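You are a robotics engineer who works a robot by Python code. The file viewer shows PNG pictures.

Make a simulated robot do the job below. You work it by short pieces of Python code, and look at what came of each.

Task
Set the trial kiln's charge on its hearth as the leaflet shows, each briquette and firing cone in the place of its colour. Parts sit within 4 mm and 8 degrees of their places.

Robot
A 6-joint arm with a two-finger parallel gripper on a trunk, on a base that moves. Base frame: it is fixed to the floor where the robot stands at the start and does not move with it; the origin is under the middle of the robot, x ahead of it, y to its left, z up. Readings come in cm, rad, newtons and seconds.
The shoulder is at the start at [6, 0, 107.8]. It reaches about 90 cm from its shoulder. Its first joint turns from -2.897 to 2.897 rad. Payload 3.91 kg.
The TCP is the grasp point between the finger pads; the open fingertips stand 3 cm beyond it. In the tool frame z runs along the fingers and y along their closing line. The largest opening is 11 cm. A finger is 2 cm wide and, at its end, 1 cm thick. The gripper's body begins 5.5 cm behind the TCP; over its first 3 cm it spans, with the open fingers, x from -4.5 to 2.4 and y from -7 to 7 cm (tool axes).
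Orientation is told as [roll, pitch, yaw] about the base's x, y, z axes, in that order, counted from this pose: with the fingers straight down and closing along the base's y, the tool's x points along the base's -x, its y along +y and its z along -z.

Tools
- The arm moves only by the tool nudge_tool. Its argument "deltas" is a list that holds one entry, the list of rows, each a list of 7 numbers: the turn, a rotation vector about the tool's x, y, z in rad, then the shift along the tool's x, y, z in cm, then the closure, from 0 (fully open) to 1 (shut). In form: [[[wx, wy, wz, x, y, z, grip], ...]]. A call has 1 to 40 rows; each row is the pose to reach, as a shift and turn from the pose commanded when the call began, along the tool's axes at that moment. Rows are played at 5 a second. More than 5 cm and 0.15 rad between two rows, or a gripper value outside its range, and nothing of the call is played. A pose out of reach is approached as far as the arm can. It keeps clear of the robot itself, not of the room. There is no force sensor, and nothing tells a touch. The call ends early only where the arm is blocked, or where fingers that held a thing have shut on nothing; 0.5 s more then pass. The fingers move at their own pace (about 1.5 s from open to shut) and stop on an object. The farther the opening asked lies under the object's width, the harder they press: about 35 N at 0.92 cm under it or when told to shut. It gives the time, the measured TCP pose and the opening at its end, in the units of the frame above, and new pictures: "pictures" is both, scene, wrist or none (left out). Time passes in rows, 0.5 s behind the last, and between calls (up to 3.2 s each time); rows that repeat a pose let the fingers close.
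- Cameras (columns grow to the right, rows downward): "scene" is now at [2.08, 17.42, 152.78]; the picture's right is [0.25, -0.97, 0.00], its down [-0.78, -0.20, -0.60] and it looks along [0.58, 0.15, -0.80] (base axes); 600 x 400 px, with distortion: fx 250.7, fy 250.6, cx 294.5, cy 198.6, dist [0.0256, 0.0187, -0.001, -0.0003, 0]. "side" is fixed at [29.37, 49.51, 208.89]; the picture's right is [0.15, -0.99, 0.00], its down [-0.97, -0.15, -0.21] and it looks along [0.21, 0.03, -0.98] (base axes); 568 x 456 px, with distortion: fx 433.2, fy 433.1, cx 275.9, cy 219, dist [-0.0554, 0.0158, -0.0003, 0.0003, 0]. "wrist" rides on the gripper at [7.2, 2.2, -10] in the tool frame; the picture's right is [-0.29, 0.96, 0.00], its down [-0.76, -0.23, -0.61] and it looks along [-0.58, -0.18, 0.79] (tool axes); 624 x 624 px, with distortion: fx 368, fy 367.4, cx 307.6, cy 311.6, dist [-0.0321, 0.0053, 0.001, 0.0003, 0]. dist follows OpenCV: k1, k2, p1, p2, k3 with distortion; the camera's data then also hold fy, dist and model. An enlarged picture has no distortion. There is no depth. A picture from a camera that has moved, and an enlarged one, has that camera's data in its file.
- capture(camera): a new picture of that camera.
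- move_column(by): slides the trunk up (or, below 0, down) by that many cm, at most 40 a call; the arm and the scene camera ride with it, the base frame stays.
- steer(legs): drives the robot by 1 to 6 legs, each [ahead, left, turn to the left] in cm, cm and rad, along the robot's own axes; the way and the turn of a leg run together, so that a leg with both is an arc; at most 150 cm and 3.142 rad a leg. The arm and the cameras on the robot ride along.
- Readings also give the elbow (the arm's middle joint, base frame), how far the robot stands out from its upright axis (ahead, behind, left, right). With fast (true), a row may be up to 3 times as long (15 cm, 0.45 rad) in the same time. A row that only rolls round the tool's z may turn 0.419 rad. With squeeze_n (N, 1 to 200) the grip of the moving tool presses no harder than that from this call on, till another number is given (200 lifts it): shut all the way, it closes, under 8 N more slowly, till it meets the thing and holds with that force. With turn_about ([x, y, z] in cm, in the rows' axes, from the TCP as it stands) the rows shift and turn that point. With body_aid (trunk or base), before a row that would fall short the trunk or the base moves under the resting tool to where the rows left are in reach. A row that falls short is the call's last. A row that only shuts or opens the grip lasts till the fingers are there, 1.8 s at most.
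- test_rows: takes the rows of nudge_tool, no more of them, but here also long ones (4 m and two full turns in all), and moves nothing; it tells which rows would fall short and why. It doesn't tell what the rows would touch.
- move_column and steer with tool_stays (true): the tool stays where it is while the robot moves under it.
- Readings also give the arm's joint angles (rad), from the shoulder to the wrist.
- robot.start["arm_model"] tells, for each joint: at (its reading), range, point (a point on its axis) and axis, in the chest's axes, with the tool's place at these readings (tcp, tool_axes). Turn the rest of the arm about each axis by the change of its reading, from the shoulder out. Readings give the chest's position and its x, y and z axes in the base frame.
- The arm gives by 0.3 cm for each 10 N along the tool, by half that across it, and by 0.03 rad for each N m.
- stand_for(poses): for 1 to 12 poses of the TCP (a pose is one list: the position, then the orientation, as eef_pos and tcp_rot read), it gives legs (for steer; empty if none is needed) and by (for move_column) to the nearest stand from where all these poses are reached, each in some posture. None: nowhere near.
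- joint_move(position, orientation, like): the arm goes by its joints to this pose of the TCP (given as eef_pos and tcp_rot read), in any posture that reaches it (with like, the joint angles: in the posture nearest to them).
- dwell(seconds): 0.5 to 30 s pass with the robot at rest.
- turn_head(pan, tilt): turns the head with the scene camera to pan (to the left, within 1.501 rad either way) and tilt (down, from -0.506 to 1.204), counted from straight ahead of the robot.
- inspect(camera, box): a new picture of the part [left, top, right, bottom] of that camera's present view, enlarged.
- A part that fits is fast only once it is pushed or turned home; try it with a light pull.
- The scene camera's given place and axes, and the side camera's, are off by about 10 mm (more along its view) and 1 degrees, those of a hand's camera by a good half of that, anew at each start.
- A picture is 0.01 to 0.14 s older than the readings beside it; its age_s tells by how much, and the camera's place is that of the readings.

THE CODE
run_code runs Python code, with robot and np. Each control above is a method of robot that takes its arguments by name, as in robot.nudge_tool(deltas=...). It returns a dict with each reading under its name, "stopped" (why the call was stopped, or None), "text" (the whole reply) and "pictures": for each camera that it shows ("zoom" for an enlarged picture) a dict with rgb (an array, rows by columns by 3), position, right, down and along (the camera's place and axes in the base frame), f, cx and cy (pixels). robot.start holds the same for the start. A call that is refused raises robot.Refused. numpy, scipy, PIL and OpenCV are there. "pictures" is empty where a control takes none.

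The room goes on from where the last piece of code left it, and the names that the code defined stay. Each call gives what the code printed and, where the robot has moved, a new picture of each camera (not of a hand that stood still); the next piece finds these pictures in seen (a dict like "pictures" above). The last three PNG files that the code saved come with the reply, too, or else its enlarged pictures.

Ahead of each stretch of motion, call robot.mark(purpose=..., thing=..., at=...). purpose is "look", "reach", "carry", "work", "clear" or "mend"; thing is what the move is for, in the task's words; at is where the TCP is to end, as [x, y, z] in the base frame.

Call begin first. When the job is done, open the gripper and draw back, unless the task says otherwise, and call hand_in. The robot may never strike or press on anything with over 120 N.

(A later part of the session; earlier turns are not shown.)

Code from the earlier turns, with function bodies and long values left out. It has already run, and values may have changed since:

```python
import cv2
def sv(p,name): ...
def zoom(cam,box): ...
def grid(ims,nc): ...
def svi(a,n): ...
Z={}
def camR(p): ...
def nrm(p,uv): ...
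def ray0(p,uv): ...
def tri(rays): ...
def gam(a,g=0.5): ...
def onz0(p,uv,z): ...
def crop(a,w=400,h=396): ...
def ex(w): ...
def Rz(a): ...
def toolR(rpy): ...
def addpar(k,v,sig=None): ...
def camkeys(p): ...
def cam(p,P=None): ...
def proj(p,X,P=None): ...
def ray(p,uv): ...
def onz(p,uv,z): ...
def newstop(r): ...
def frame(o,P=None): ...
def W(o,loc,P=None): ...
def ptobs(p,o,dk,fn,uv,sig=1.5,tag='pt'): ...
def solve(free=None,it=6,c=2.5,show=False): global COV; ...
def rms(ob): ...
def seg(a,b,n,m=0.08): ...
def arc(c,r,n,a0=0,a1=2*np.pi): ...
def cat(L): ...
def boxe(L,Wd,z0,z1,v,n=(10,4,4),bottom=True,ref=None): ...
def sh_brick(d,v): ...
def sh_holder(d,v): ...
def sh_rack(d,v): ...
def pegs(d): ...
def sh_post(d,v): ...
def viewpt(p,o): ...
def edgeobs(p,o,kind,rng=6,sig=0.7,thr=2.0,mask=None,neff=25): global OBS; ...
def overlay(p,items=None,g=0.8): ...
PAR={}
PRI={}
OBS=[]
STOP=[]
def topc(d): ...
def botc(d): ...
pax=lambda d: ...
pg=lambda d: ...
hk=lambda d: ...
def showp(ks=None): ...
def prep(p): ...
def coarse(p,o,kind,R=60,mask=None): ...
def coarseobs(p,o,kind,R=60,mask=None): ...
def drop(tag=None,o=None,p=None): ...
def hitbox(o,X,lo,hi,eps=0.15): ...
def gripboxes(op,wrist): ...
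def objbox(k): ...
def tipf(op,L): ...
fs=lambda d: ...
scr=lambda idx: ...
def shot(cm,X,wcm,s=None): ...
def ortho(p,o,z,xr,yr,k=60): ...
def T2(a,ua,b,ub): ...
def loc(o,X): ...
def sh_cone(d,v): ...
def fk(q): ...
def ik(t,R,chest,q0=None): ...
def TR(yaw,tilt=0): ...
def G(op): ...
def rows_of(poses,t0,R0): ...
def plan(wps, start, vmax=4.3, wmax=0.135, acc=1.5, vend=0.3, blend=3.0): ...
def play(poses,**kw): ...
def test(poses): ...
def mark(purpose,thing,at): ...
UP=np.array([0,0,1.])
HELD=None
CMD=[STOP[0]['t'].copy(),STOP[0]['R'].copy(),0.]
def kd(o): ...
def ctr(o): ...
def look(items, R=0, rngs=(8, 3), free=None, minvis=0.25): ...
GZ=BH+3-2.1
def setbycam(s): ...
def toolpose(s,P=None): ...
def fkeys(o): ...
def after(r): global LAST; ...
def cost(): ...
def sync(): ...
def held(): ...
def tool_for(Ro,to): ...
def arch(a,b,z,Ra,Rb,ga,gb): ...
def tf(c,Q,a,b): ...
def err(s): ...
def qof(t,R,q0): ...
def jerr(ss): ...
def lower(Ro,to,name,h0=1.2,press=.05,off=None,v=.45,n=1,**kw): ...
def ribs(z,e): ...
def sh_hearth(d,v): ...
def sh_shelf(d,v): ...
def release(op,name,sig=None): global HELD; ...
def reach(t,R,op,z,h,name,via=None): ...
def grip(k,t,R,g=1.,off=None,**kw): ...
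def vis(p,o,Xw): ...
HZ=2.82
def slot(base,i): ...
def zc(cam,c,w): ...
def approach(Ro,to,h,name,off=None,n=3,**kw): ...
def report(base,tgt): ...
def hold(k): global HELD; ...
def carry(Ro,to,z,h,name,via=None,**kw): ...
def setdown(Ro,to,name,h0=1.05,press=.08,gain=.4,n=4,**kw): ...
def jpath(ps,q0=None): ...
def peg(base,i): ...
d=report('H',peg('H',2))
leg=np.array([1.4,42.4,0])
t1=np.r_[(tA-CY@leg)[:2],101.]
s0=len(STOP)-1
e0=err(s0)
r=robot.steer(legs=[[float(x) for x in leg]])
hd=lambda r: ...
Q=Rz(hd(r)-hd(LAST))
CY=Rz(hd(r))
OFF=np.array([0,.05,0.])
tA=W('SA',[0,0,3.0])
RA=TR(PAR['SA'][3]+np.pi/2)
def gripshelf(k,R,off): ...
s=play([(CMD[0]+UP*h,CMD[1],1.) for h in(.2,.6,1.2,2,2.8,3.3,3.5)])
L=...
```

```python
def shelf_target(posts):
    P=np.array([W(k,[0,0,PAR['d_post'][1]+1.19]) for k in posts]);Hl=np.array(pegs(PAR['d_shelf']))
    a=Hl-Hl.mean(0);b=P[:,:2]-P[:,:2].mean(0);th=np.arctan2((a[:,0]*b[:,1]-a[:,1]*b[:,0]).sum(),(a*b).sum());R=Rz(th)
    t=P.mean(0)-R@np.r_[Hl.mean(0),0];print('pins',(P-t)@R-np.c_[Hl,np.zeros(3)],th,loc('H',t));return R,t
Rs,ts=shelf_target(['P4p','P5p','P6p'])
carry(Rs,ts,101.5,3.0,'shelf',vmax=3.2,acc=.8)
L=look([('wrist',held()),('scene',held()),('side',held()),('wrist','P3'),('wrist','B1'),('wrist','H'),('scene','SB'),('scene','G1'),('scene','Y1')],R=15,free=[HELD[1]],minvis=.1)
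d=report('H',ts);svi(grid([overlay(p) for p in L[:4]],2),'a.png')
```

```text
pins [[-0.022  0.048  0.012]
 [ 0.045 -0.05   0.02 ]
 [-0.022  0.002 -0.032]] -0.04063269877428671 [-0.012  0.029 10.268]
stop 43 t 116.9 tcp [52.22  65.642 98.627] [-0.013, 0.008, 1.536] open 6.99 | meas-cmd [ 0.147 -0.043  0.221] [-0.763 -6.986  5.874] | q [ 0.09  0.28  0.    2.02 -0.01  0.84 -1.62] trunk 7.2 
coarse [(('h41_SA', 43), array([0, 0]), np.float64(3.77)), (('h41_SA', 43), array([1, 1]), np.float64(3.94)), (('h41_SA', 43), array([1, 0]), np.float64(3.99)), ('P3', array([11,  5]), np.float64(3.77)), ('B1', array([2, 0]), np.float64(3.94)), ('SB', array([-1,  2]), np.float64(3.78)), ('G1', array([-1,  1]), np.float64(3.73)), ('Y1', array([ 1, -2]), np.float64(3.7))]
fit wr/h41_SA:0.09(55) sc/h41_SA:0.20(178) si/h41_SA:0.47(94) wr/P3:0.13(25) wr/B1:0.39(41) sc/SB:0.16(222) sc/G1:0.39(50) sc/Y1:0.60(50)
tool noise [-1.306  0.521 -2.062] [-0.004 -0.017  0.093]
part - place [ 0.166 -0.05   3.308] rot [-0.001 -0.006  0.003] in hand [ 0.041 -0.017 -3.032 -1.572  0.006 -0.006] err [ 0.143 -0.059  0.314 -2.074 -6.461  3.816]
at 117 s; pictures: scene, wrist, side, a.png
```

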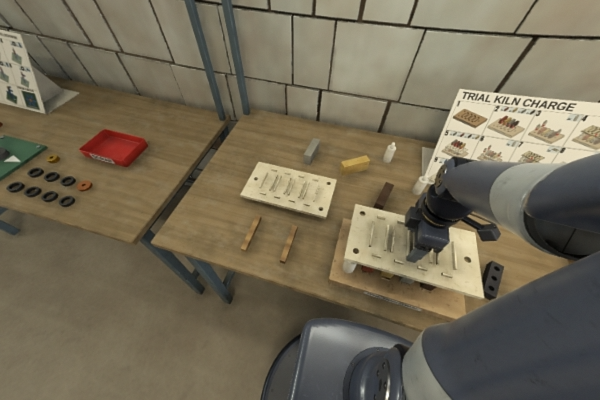

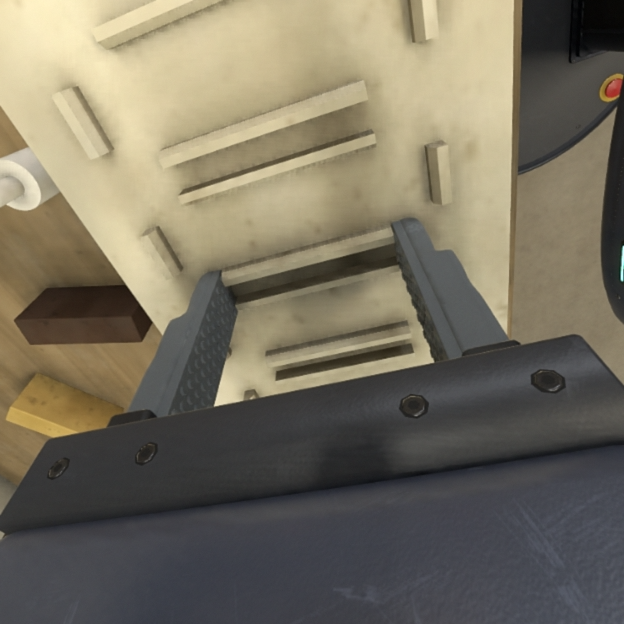

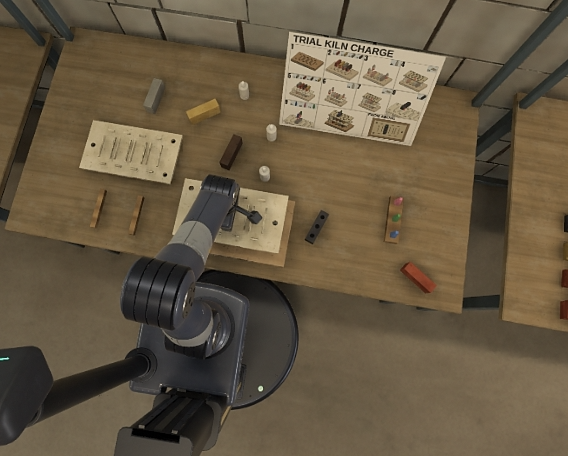

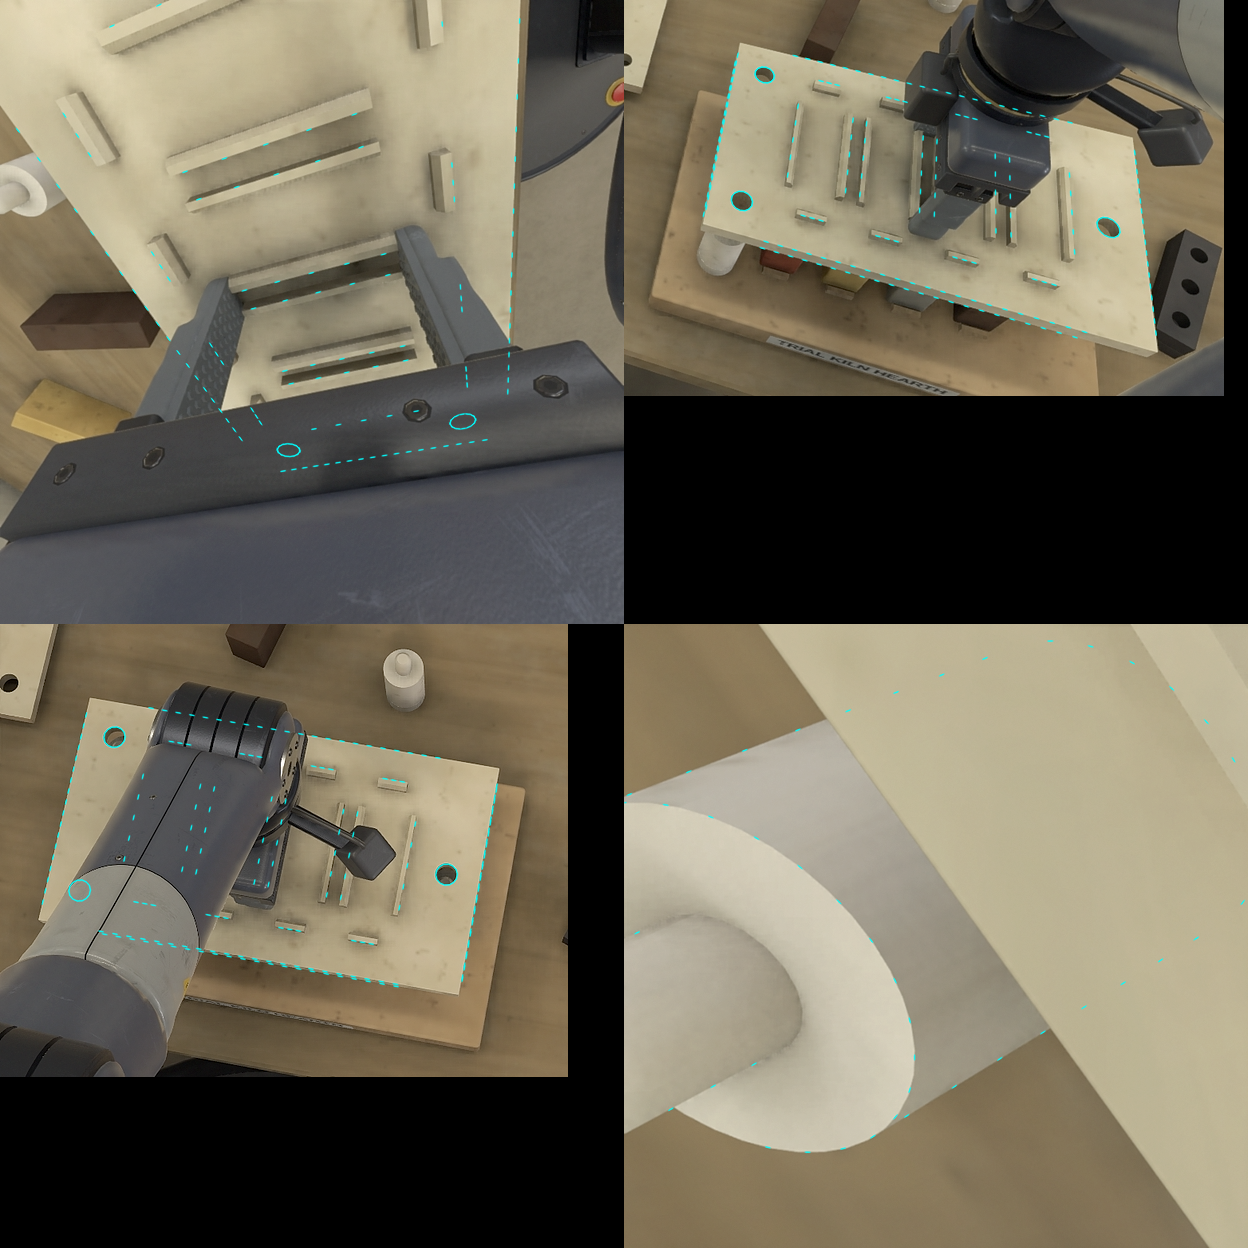

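```python
def regauge(ss,s0):
    c=CMD[0].copy();A=[];b=[]
    for s_ in ss:
        e=err(s_);r=STOP[s_]['cmd'][0]-c;K=np.array([[0,r[2],-r[1]],[-r[2],0,r[0]],[r[1],-r[0],0]])
        A+=[np.c_[np.eye(3),K]/.12,np.c_[np.zeros((3,3)),np.eye(3)]/.003];b+=[e[:3]/.12,e[3:]/.003]
    x=np.linalg.lstsq(np.vstack(A),np.concatenate(b),rcond=None)[0];Q=ex(x[3:])
    for cc in [STOP[s_]['cmd'] for s_ in range(s0,len(STOP))]+[CMD]: tf(cc,Q,c,c+x[:3])
    print('gauge',x*[1,1,1,1e3,1e3,1e3],'left',err(ss[-1])*[1,1,1,1e3,1e3,1e3])
FREE=[39,40,42,43];regauge(FREE,39);OFF=np.zeros(3)
s=approach(Rs,ts,1.7,'shelf',off=.4*err(43)[:3],n=6)
L=look([('wrist',held()),('scene',held()),('side',held()),('wrist','P3'),('wrist','B1'),('scene','SB'),('scene','G1')],R=12,free=[HELD[1]],minvis=.1)
d=report('H',ts);svi(grid([gam(shot(c,W(k,[0,0,8]),8)['rgb'],.7) for c,k in(('side','P4p'),('side','P6p'),('scene','P5p'),('scene','P6p'))],2),'a.png')
```

```text
gauge [ 0.109  0.032  0.28  -5.521 -4.863  2.403] left [ 0.034 -0.092  0.035  3.446 -1.59   1.426]
stop 44 t 118.6 tcp [52.044 65.652 97.103] [-0.002, 0.003, 1.53] open 6.99 | meas-cmd [-0.012 -0.061  0.005] [ 2.482  2.892 -0.076] | q [ 0.09  0.32  0.    2.03 -0.    0.79 -1.61] trunk 7.2 
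coarse [(('h41_SA', 44), array([0, 1]), np.float64(3.77)), (('h41_SA', 44), array([0, 1]), np.float64(3.91)), (('h41_SA', 44), array([-2, -2]), np.float64(4.0)), ('P3', array([12, -4]), np.float64(3.82)), ('B1', array([ 1, -2]), np.float64(3.9)), ('SB', array([-1,  2]), np.float64(3.77)), ('G1', array([-1,  1]), np.float64(3.73))]
fit wr/h41_SA:0.11(55) sc/h41_SA:0.18(173) si/h41_SA:0.54(92) wr/P3:0.13(21) wr/B1:0.46(44) sc/SB:0.28(223) sc/G1:0.29(50)
tool noise [-0.676  0.065 -1.102] [0.035 0.002 0.1  ]
part - place [ 0.001 -0.016  1.79 ] rot [ 0.002  0.003 -0.003] in hand [ 0.043 -0.017 -3.033 -1.571  0.006 -0.006] err [ 0.022 -0.06   0.105  1.808  2.955 -1.179]
at 119 s; pictures: scene, wrist, side, a.png
```

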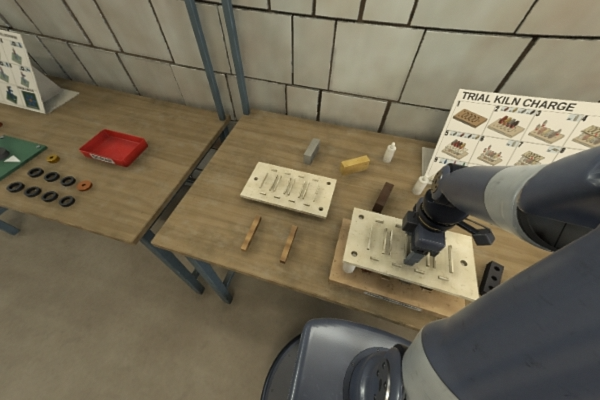

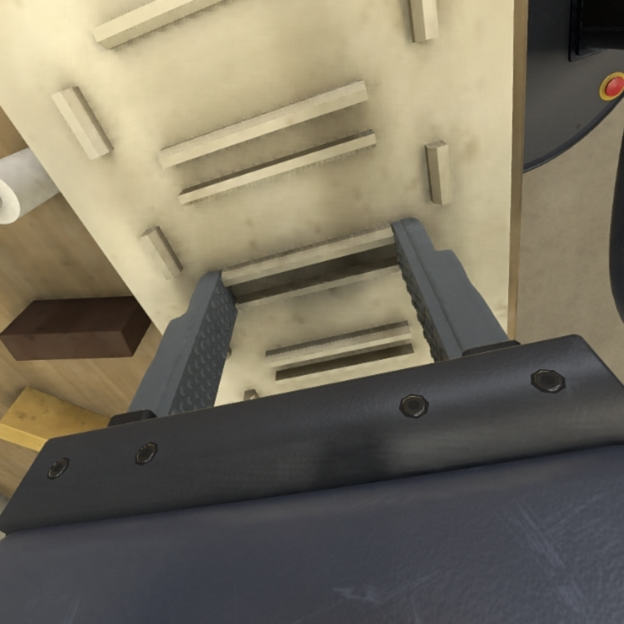

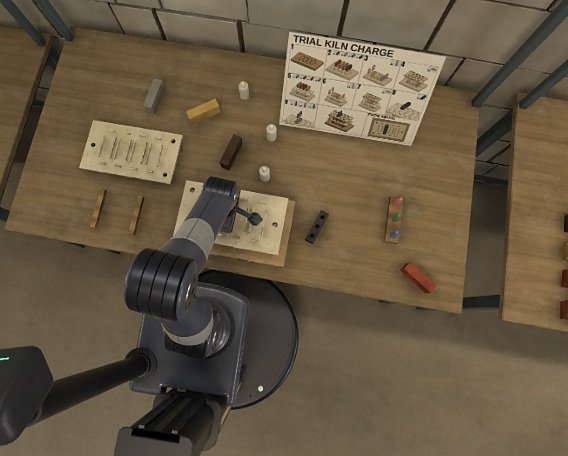

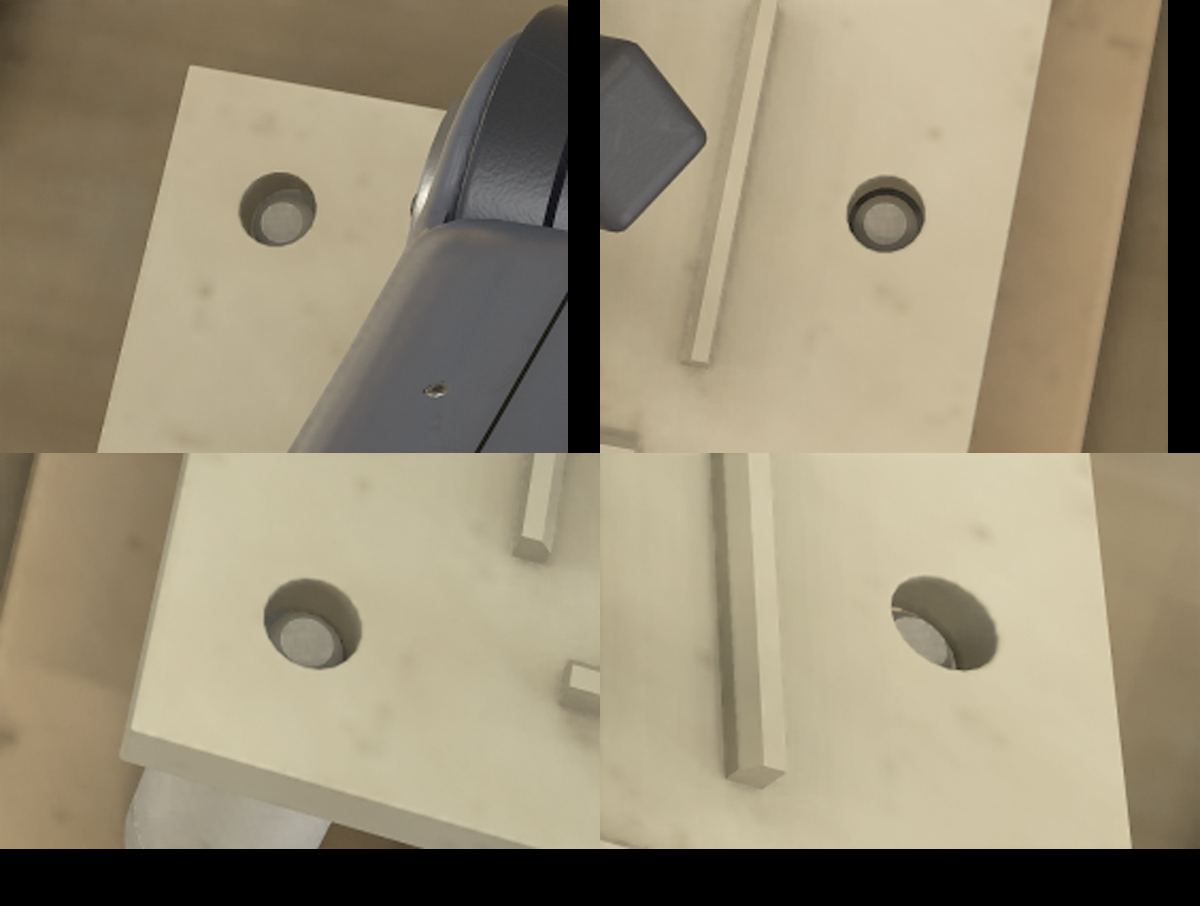

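```python
FREE.append(44)
s=play([(CMD[0]-UP*h,CMD[1],1.) for h in(.25,.6,.95,1.3,1.6,1.78,1.85)])
L=look([('wrist',held()),('scene',held()),('side',held()),('wrist','B1'),('scene','SB'),('scene','G1')],R=12,free=[HELD[1]],minvis=.1)
d=report('H',ts)
assert abs(d[2])<.2 and np.abs(d[:2]).max()<.2
release(7.8,'shelf')
tG=W('G1',[-1,0,5.3]);RG=TR(PAR['G1'][3],.36)
reach(tG,RG,4.6,102,4,'grey briquette');FREE.append(len(STOP)-1)
L=look([('wrist','G1'),('side','SAp'),('scene','SAp'),('scene','K'),('scene','P3'),('scene','P2'),('wrist','Y1')],R=20,minvis=.15)
print(loc('H',frame('SAp')[1]),PAR['SAp'],err(len(STOP)-1));svi(grid([overlay(p) for p in L[:3]],2),'a.png')
```

```text
stop 45 t 120.0 tcp [52.106 65.631 95.4  ] [-0.004, 0.003, 1.53] open 6.99 | meas-cmd [ 0.049 -0.083  0.152] [ 2.308 -0.427  0.116] | q [ 0.09  0.36  0.    2.05 -0.    0.73 -1.62] trunk 7.2 
coarse [(('h41_SA', 45), array([0, 1]), np.float64(3.75)), (('h41_SA', 45), array([0, 2]), np.float64(3.93)), (('h41_SA', 45), array([1, 1]), np.float64(4.0)), ('B1', array([-1,  1]), np.float64(3.93)), ('SB', array([-1,  2]), np.float64(3.76)), ('G1', array([-1,  1]), np.float64(3.8))]
fit wr/h41_SA:0.11(54) sc/h41_SA:0.16(143) si/h41_SA:0.22(86) wr/B1:0.59(42) sc/SB:0.19(223) sc/G1:0.33(50)
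tool noise [-1.498  1.559 -0.605] [-0.055  0.011  0.059]
part - place [-0.021 -0.033  0.046] rot [ 0.001  0.001 -0.002] in hand [ 0.042 -0.017 -3.033 -1.572  0.006 -0.005] err [-0.006 -0.071  0.211  0.809  1.131 -0.49 ]
stop 46 t 120.6 tcp [52.276 65.659 95.491] [-0.002, 0.003, 1.53] open 7.73 | meas-cmd [ 0.219 -0.055  0.242] [1.851 1.934 1.046] | q [ 0.09  0.37  0.    2.04 -0.    0.73 -1.61] trunk 7.2 
stop 47 t 125.2 tcp [88.594 97.815 91.406] [-0.001, -0.358, -0.135] open 4.54 | meas-cmd [ 0.233 -0.014 -0.006] [-1.416  0.637  2.095] | q [-0.47  1.31  0.    0.45 -0.23  1.09  0.68] trunk 7.2 
coarse [('G1', array([4, 0]), np.float64(2.92)), ('SAp', array([1, 1]), np.float64(3.91)), ('SAp', array([0, 0]), np.float64(3.7)), ('K', array([-2, -2]), np.float64(4.0)), ('P3', array([ 1, -2]), np.float64(3.49)), ('P2', array([0, 0]), np.float64(3.46)), ('Y1', array([ 5, -2]), np.float64(3.96))]
fit wr/G1:0.28(50) si/SAp:0.14(194) sc/SAp:0.09(58) sc/K:0.10(76) sc/P3:0.19(46) sc/P2:0.14(57) wr/Y1:0.28(28)
tool noise [0.438 1.678 1.268] [-0.045 -0.06  -0.006]
[-0.043 -0.001 10.348] [52.077 65.671 10.348 -0.041 -0.001  0.   ] [ 0.184 -0.075 -0.015 -0.001  0.002  0.003]
at 125 s; pictures: scene, wrist, side, a.png
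```

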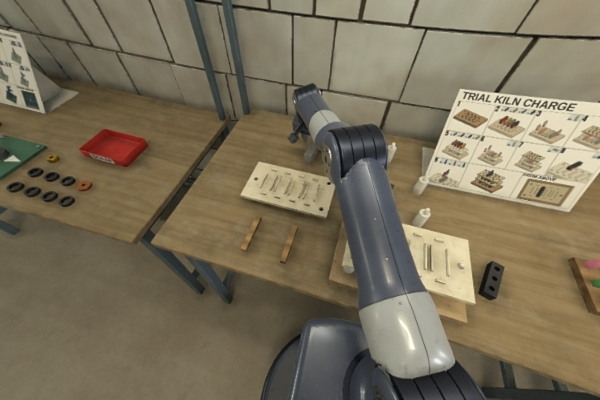

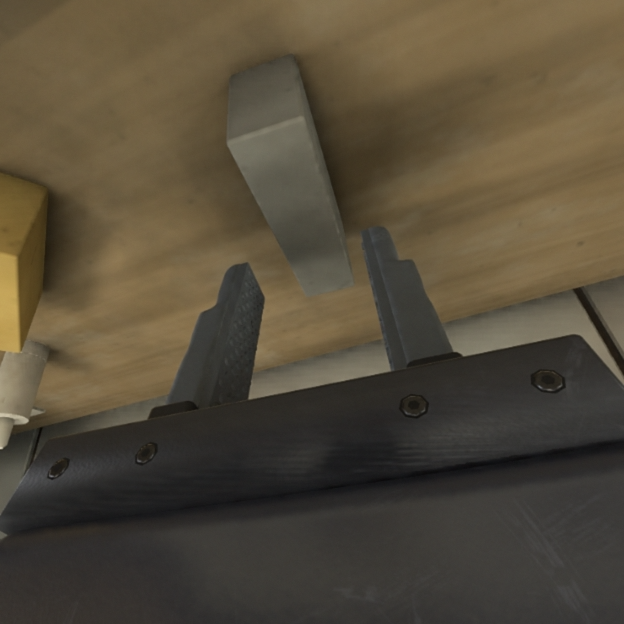

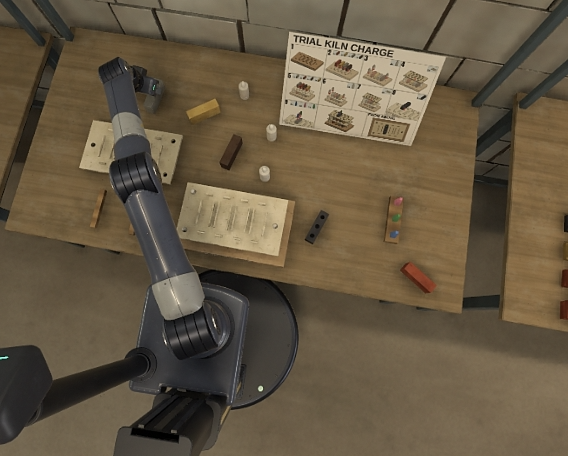

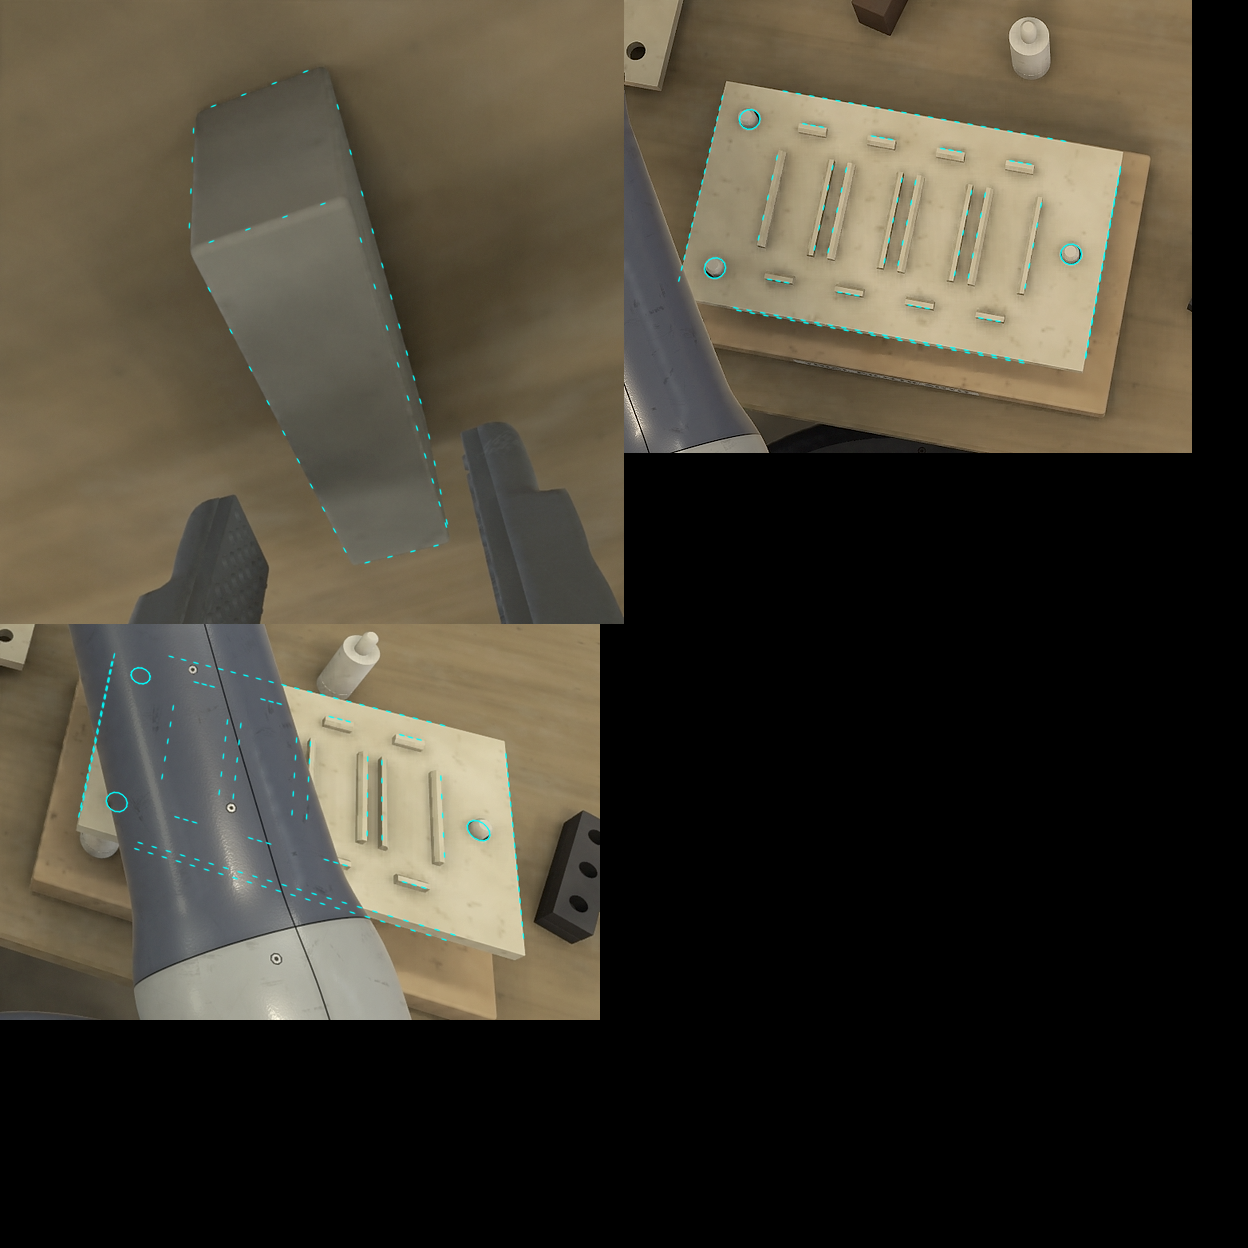

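```python
tG=W('G1',[-1,0,5.3]);RG=TR(PAR['G1'][3],.36)
grip('G1',tG,RG,off=np.array([.15,0,.1]))
assert 2.3<LAST['opening']<3
carry(frame('SAp')[0],slot('SAp',0),103,1.7,'grey briquette',vmax=3.8);FREE.append(len(STOP)-1)
L=look([('wrist',held()),('scene',held()),('side',held()),('wrist','SAp'),('scene','SAp'),('scene','SB'),('scene','K')],R=20,minvis=.15)
d=report('SAp',slot('SAp',0));svi(grid([overlay(p) for p in L[:4]],2),'a.png')
```

```text
stop 48 t 127.3 tcp [88.155 97.755 87.324] [0.0, -0.36, -0.141] open 2.82 | meas-cmd [-0.074 -0.096  0.028] [1.648 2.62  1.039] | q [-0.47  1.36  0.    0.48 -0.24  1.02  0.71] trunk 7.2 
in hand [-0.696  0.118 -5.32  -0.001 -0.001  0.357]
stop 49 t 132.4 tcp [51.226 73.37  99.276] [-0.002, -0.354, -0.043] open 2.82 | meas-cmd [ 0.048  0.15  -0.108] [-0.501  2.075 -1.834] | q [-0.22  0.12  0.    2.24 -0.22  0.46  0.45] trunk 7.2 
coarse [(('h48_G1', 49), array([-1, -2]), np.float64(2.84)), (('h48_G1', 49), array([1, 0]), np.float64(3.32)), ('SAp', array([-1, -4]), np.float64(3.62)), ('SAp', array([1, 1]), np.float64(4.0)), ('SB', array([-1,  2]), np.float64(3.78))]
fit wr/h48_G1:0.25(33) si/h48_G1:0.56(15) wr/SAp:0.18(102) sc/SAp:0.21(83) sc/SB:0.11(223)
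tool noise [-0.711  0.183  0.052] [ 0.033 -0.07   0.088]
part - place [0.009 0.078 1.714] rot [ 0.004 -0.005 -0.001] in hand [-0.748  0.018 -5.285  0.001  0.005  0.35 ] err [ 0.083  0.077 -0.022 -1.24   2.229 -1.827]
at 132 s; pictures: scene, wrist, side, a.png
```

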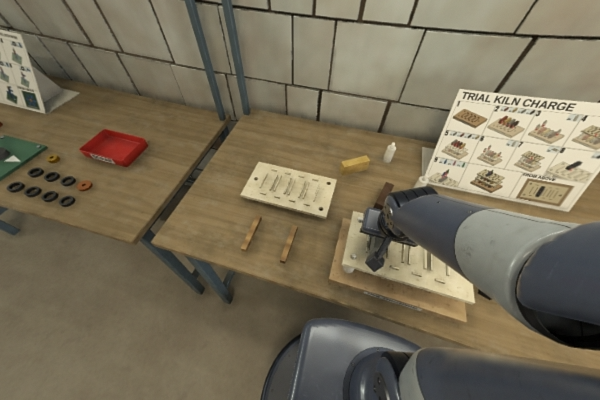

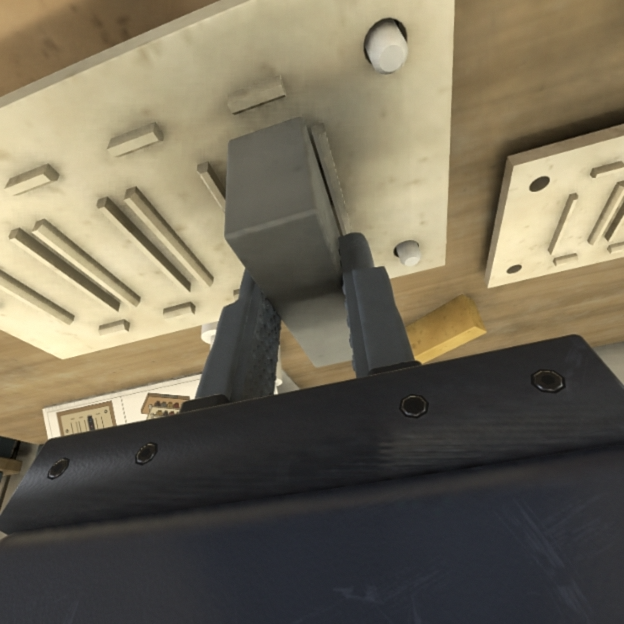

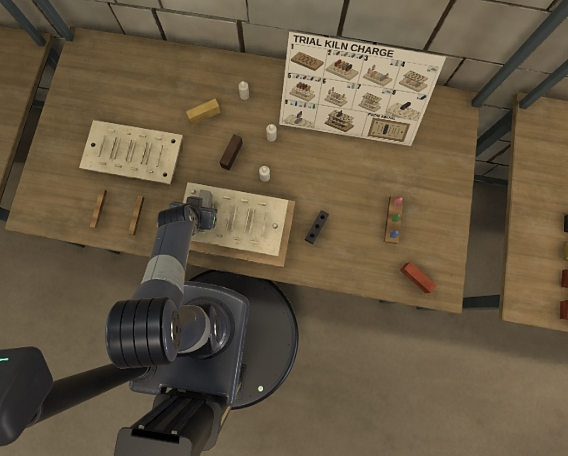

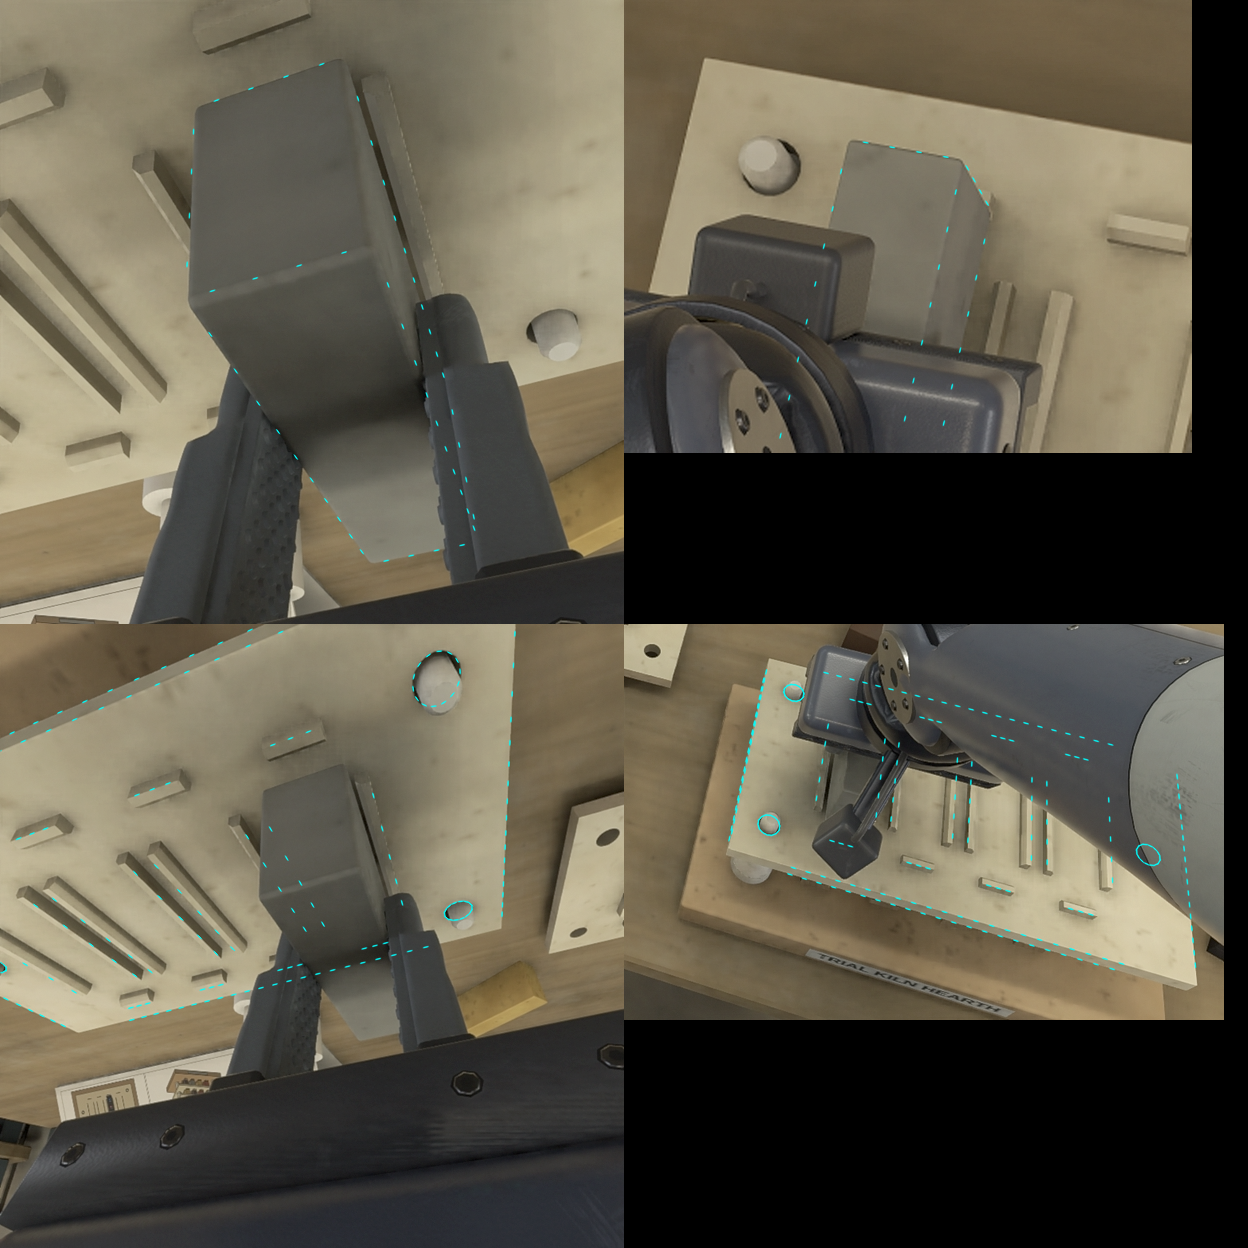

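```python
regauge(FREE,39)
def finish_brick(i,name,flip=0,extra=[]):
    setdown(frame('SAp')[0]@Rz(flip),slot('SAp',i),name)
    L=look([('wrist',held()),('wrist','SAp')]+extra,R=12,free=[HELD[1]],minvis=.1);d=report('SAp',slot('SAp',i));im=overlay(L[0])
    assert abs(d[2])<.25 and np.abs(d[:2]).max()<.2
    release(3.9,name);return im
im0=finish_brick(0,'grey briquette')
reach(W('R1',[0,0,GZ]),TR(PAR['R1'][3]+np.pi),4.6,104,4,'red briquette');FREE.append(len(STOP)-1)
L=look([('wrist','R1'),('scene','G1p'),('side','G1p'),('scene','SAp'),('side','SAp'),('scene','SB'),('wrist','rack')],R=20)
print(loc('SAp',frame('G1p')[1]),PAR['G1p'],err(len(STOP)-1));svi(grid([im0]+[overlay(p) for p in L[:3]],2),'a.png')
```

```text
gauge [ 0.052 -0.01   0.007 -0.005  0.99  -0.111] left [ 0.032  0.086 -0.03  -1.236  1.239 -1.715]
stop 50 t 134.2 tcp [51.376 73.127 97.781] [-0.005, -0.358, -0.042] open 2.82 | meas-cmd [ 0.113 -0.073  0.208] [ 1.476 -9.695 -0.696] | q [-0.22  0.17  0.    2.26 -0.26  0.38  0.5 ] trunk 7.2 
coarse [(('h48_G1', 50), array([ 0, -1]), np.float64(2.94)), ('SAp', array([-1,  3]), np.float64(3.46))]
fit wr/h48_G1:0.34(32) wr/SAp:0.14(100)
tool noise [ 0.097 -0.005 -0.396] [-0.076  0.106 -0.037]
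part - place [0.075 0.01  0.101] rot [ 0.002 -0.01  -0.001] in hand [-0.748  0.02  -5.286  0.001  0.005  0.35 ] err [ 0.037  0.034  0.171  1.571 -9.7   -1.092]
stop 51 t 134.8 tcp [51.283 73.309 97.514] [-0.007, -0.352, -0.043] open 3.86 | meas-cmd [ 0.019  0.109 -0.059] [ 0.041 -2.628 -2.548] | q [-0.22  0.18  0.    2.26 -0.26  0.39  0.5 ] trunk 7.2 
stop 52 t 140.1 tcp [43.726 10.5   91.544] [-0.003, -0.002, 0.954] open 4.46 | meas-cmd [-0.165 -0.135 -0.088] [ 1.595 -3.495 -1.095] | q [ 1.21  1.11  0.    0.82  0.    1.21 -2.16] trunk 7.2 
coarse [('R1', array([ 3, -6]), np.float64(3.56)), ('G1p', array([0, 2]), np.float64(3.74)), ('G1p', array([1, 0]), np.float64(3.97)), ('SAp', array([0, 0]), np.float64(3.74)), ('SAp', array([0, 0]), np.float64(3.89)), ('SB', array([-1,  2]), np.float64(3.78))]
fit wr/R1:0.27(50) sc/G1p:0.19(34) si/G1p:0.17(34) sc/SAp:0.10(189) si/SAp:0.14(195) sc/SB:0.09(222)
tool noise [-0.738 -0.724  0.488] [ 0.14   0.047 -0.059]
[0.07  7.478 0.093] [52.454 73.139 10.421 -0.044  0.002 -0.003] [-0.022 -0.09  -0.151  0.001 -0.004 -0.001]
at 140 s; pictures: scene, wrist, side, a.png
```

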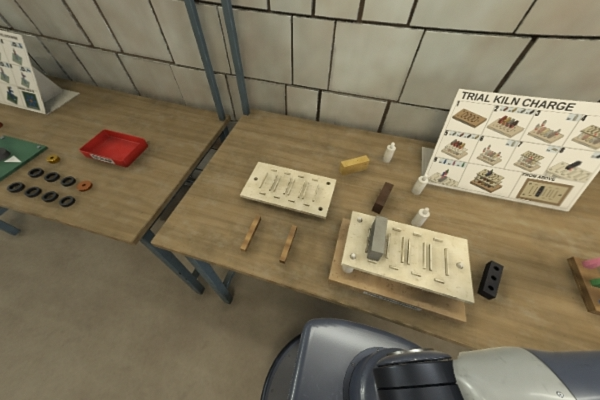

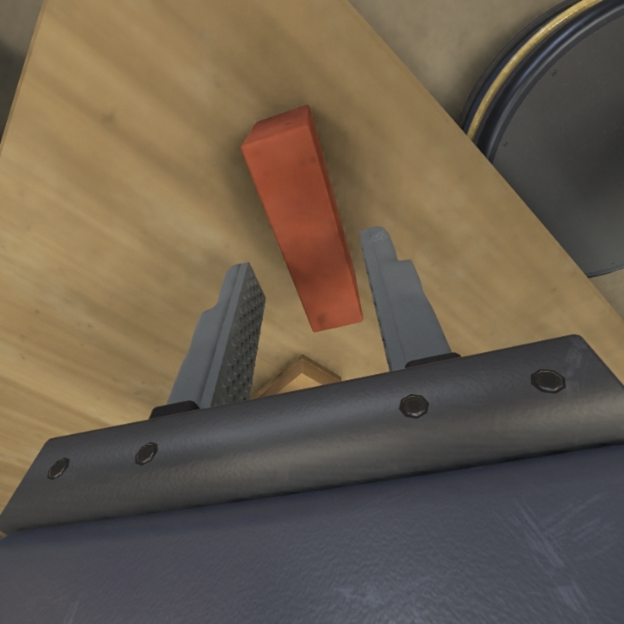

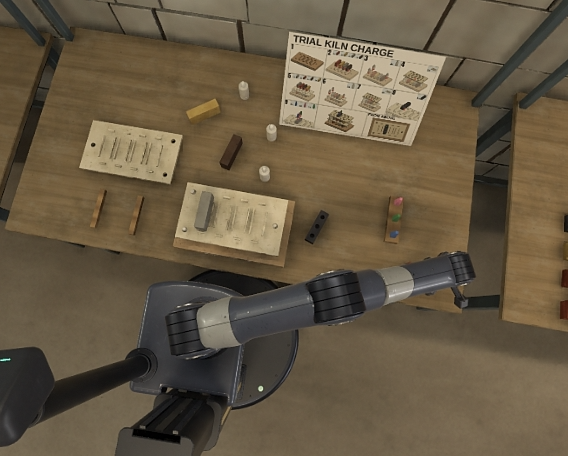

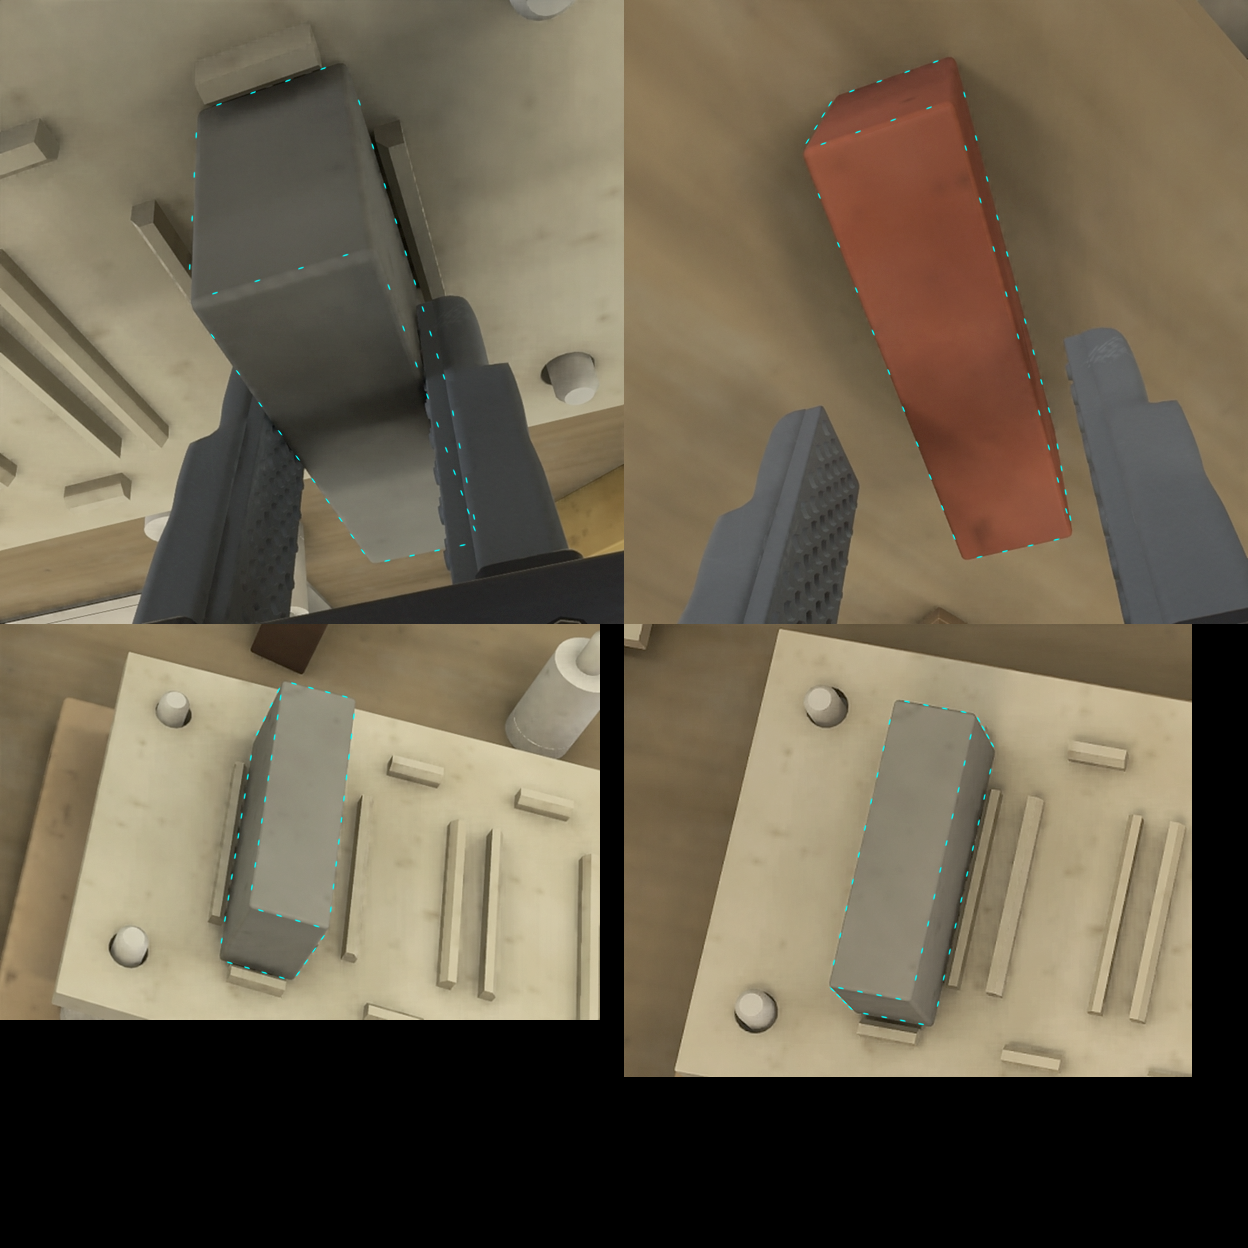

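```python
def slot(base,i): return W(base,[0,(1.5-i)*5.0,HZ if base=='H' else 0.06])
def over_slot(k,i,name,flip=0,off=np.zeros(3),z=104.5,extra=[]):
    grip(k,W(k,[0,0,GZ]),TR(PAR[k][3]+flip),off=off)
    assert 2.3<LAST['opening']<3
    carry(frame('SAp')[0]@Rz(flip),slot('SAp',i),z,1.7,name);FREE.append(len(STOP)-1)
    L=look([('wrist',held()),('wrist','SAp'),('scene',held()),('side',held()),('scene','SAp'),('scene','SB')]+extra,R=20,minvis=.2,free=[HELD[1]])
    d=report('SAp',slot('SAp',i));svi(grid([overlay(p) for p in L[:2]],2),'a.png')
over_slot('R1',1,'red briquette',np.pi,off=np.array([0,-.06,0]))
```

```text
stop 53 t 141.9 tcp [43.897 10.569 87.585] [0.0, -0.005, 0.955] open 2.73 | meas-cmd [ 0.016 -0.118 -0.052] [ 3.236 -2.988 -1.427] | q [ 1.21  1.17  0.    0.82  0.    1.15 -2.16] trunk 7.2 
in hand [ 0.014  0.05  -5.498 -3.14   0.001  0.004]
stop 54 t 147.5 tcp [52.284 68.212 99.628] [0.001, -0.006, -0.038] open 2.73 | meas-cmd [ 0.134  0.034 -0.053] [ 3.941 -2.551  2.721] | q [0.01 0.25 0.   2.   0.   0.88 0.03] trunk 7.2 
coarse [(('h53_R1', 54), array([-2, -4]), np.float64(3.89)), ('SAp', array([1, 2]), np.float64(3.4)), ('SAp', array([1, 1]), np.float64(3.83)), ('SB', array([-1,  2]), np.float64(3.78))]
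fit wr/h53_R1:0.29(30) wr/SAp:0.14(104) sc/SAp:0.15(148) sc/SB:0.10(222)
tool noise [-0.122  0.158 -0.516] [-0.117 -0.006  0.093]
part - place [-0.037  0.051  1.785] rot [-0.005  0.004 -3.14 ] in hand [-0.049  0.004 -5.453 -3.142  0.001  0.003] err [ 0.017  0.028  0.041  3.818 -2.394  2.205]
at 148 s; pictures: scene, wrist, side, a.png
```

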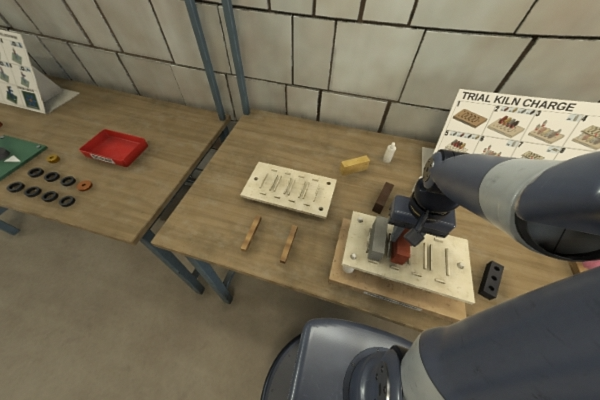

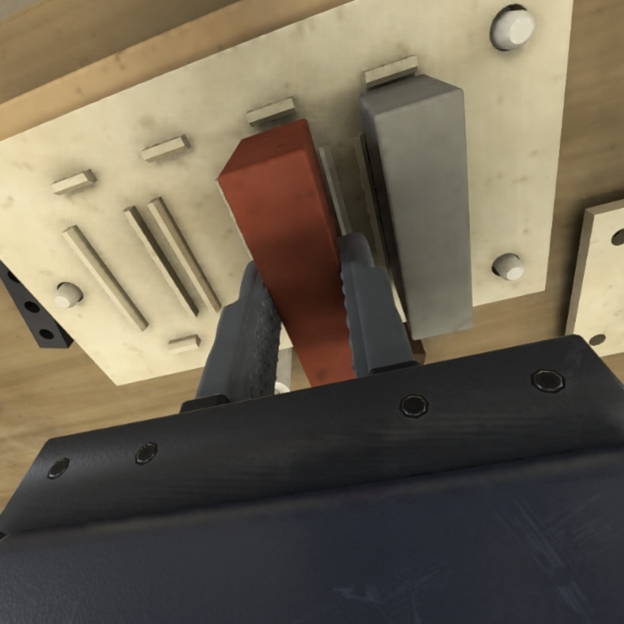

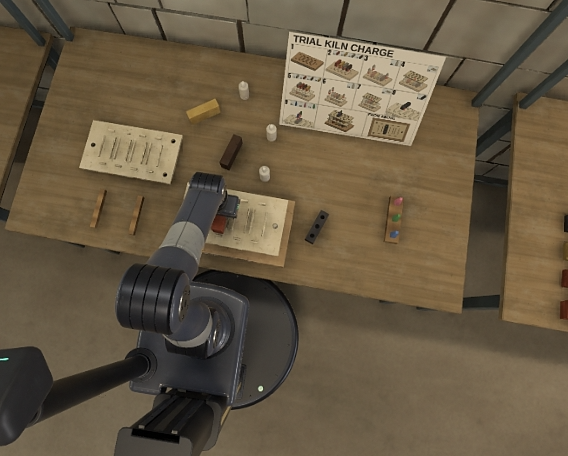

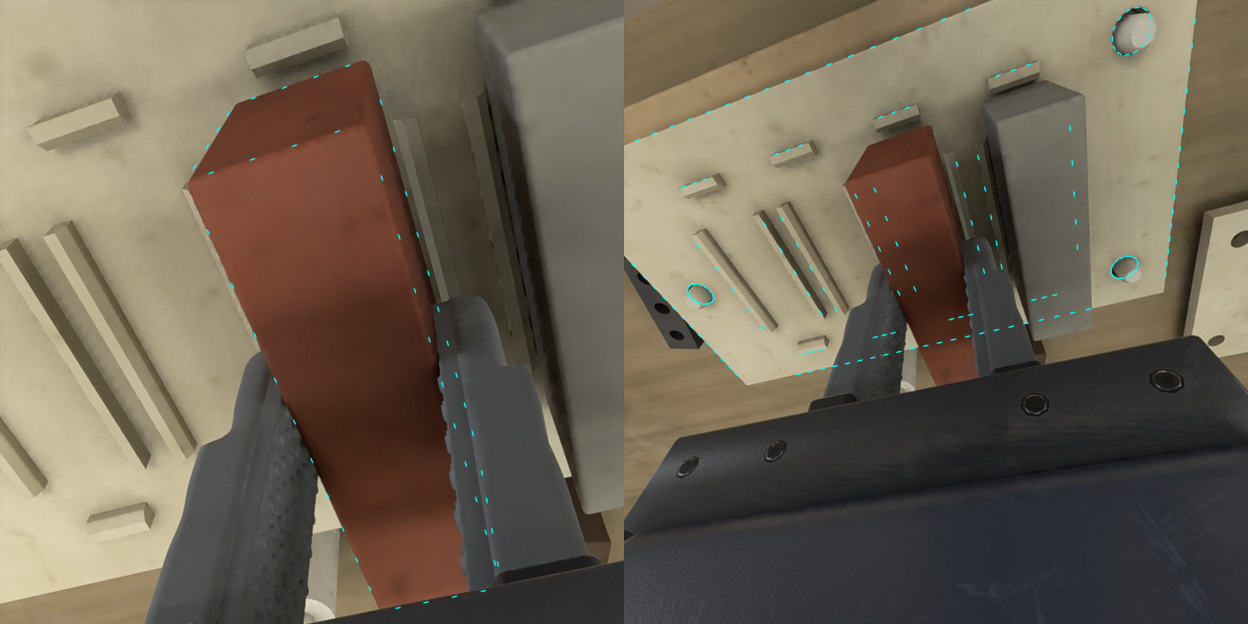

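```python
regauge(FREE,39)
im0=finish_brick(1,'red briquette',np.pi)
reach(W('B1',[0,0,GZ]),TR(PAR['B1'][3]),4.6,104,4,'brown briquette');FREE.append(len(STOP)-1)
L=look([('wrist','B1'),('scene','R1p'),('side','R1p'),('scene','SAp'),('side','SAp'),('scene','SB'),('wrist','P2'),('wrist','Y1')],R=20,free=['B1','R1p'])
print(loc('SAp',frame('R1p')[1]),PAR['R1p'],err(len(STOP)-1));svi(grid([im0]+[overlay(p) for p in L[:3]],2),'a.png')
```

```text
gauge [-0.001 -0.015 -0.021  0.693 -0.723  0.034] left [ 0.018  0.043  0.062  3.124 -1.672  2.171]
stop 55 t 149.1 tcp [52.122 68.13  97.954] [0.001, -0.006, -0.038] open 2.73 | meas-cmd [-0.092 -0.031  0.098] [ 5.218 -4.961  2.194] | q [0.02 0.29 0.   2.03 0.   0.82 0.02] trunk 7.2 
coarse [(('h53_R1', 55), array([ 0, -1]), np.float64(3.96)), ('SAp', array([1, 0]), np.float64(3.58))]
fit wr/h53_R1:0.26(30) wr/SAp:0.14(97)
tool noise [-0.146  0.044 -0.205] [ 0.026 -0.009  0.026]
part - place [-0.05 -0.03  0.05] rot [-0.005  0.004 -3.139] in hand [-0.054  0.005 -5.446 -3.142  0.001  0.004] err [-0.065 -0.04   0.123  5.072 -4.918  1.99 ]
stop 56 t 149.7 tcp [52.167 68.125 97.817] [0.001, -0.006, -0.038] open 3.98 | meas-cmd [-0.046 -0.036 -0.039] [ 3.911 -3.55   1.901] | q [0.01 0.3  0.   2.03 0.   0.81 0.03] trunk 7.2 
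stop 57 t 153.0 tcp [74.221 70.428 91.739] [0.001, -0.002, -0.278] open 4.55 | meas-cmd [0.203 0.142 0.102] [ 0.856 -3.19   0.959] | q [-0.03  0.88  0.    1.28  0.    0.98  0.31] trunk 7.2 
coarse [('B1', array([ 6, -2]), np.float64(3.33)), ('R1p', array([0, 2]), np.float64(3.99)), ('R1p', array([1, 2]), np.float64(2.89)), ('SAp', array([0, 1]), np.float64(3.76)), ('SAp', array([0, 0]), np.float64(3.99)), ('SB', array([-1,  2]), np.float64(3.77)), ('Y1', array([-13,  20]), np.float64(3.39))]
fit wr/B1:0.42(45) sc/R1p:0.18(34) si/R1p:0.22(20) sc/SAp:0.22(98) si/SAp:0.15(122) sc/SB:0.10(222) wr/Y1:0.31(17)
tool noise [-0.548  0.891 -0.191] [-0.04  -0.115  0.005]
[-0.033  2.48   0.077] [52.148 68.15  10.412  3.102  0.006 -0.004] [ 0.163  0.027  0.107  0.    -0.002  0.001]
at 153 s; pictures: scene, wrist, side, a.png
```

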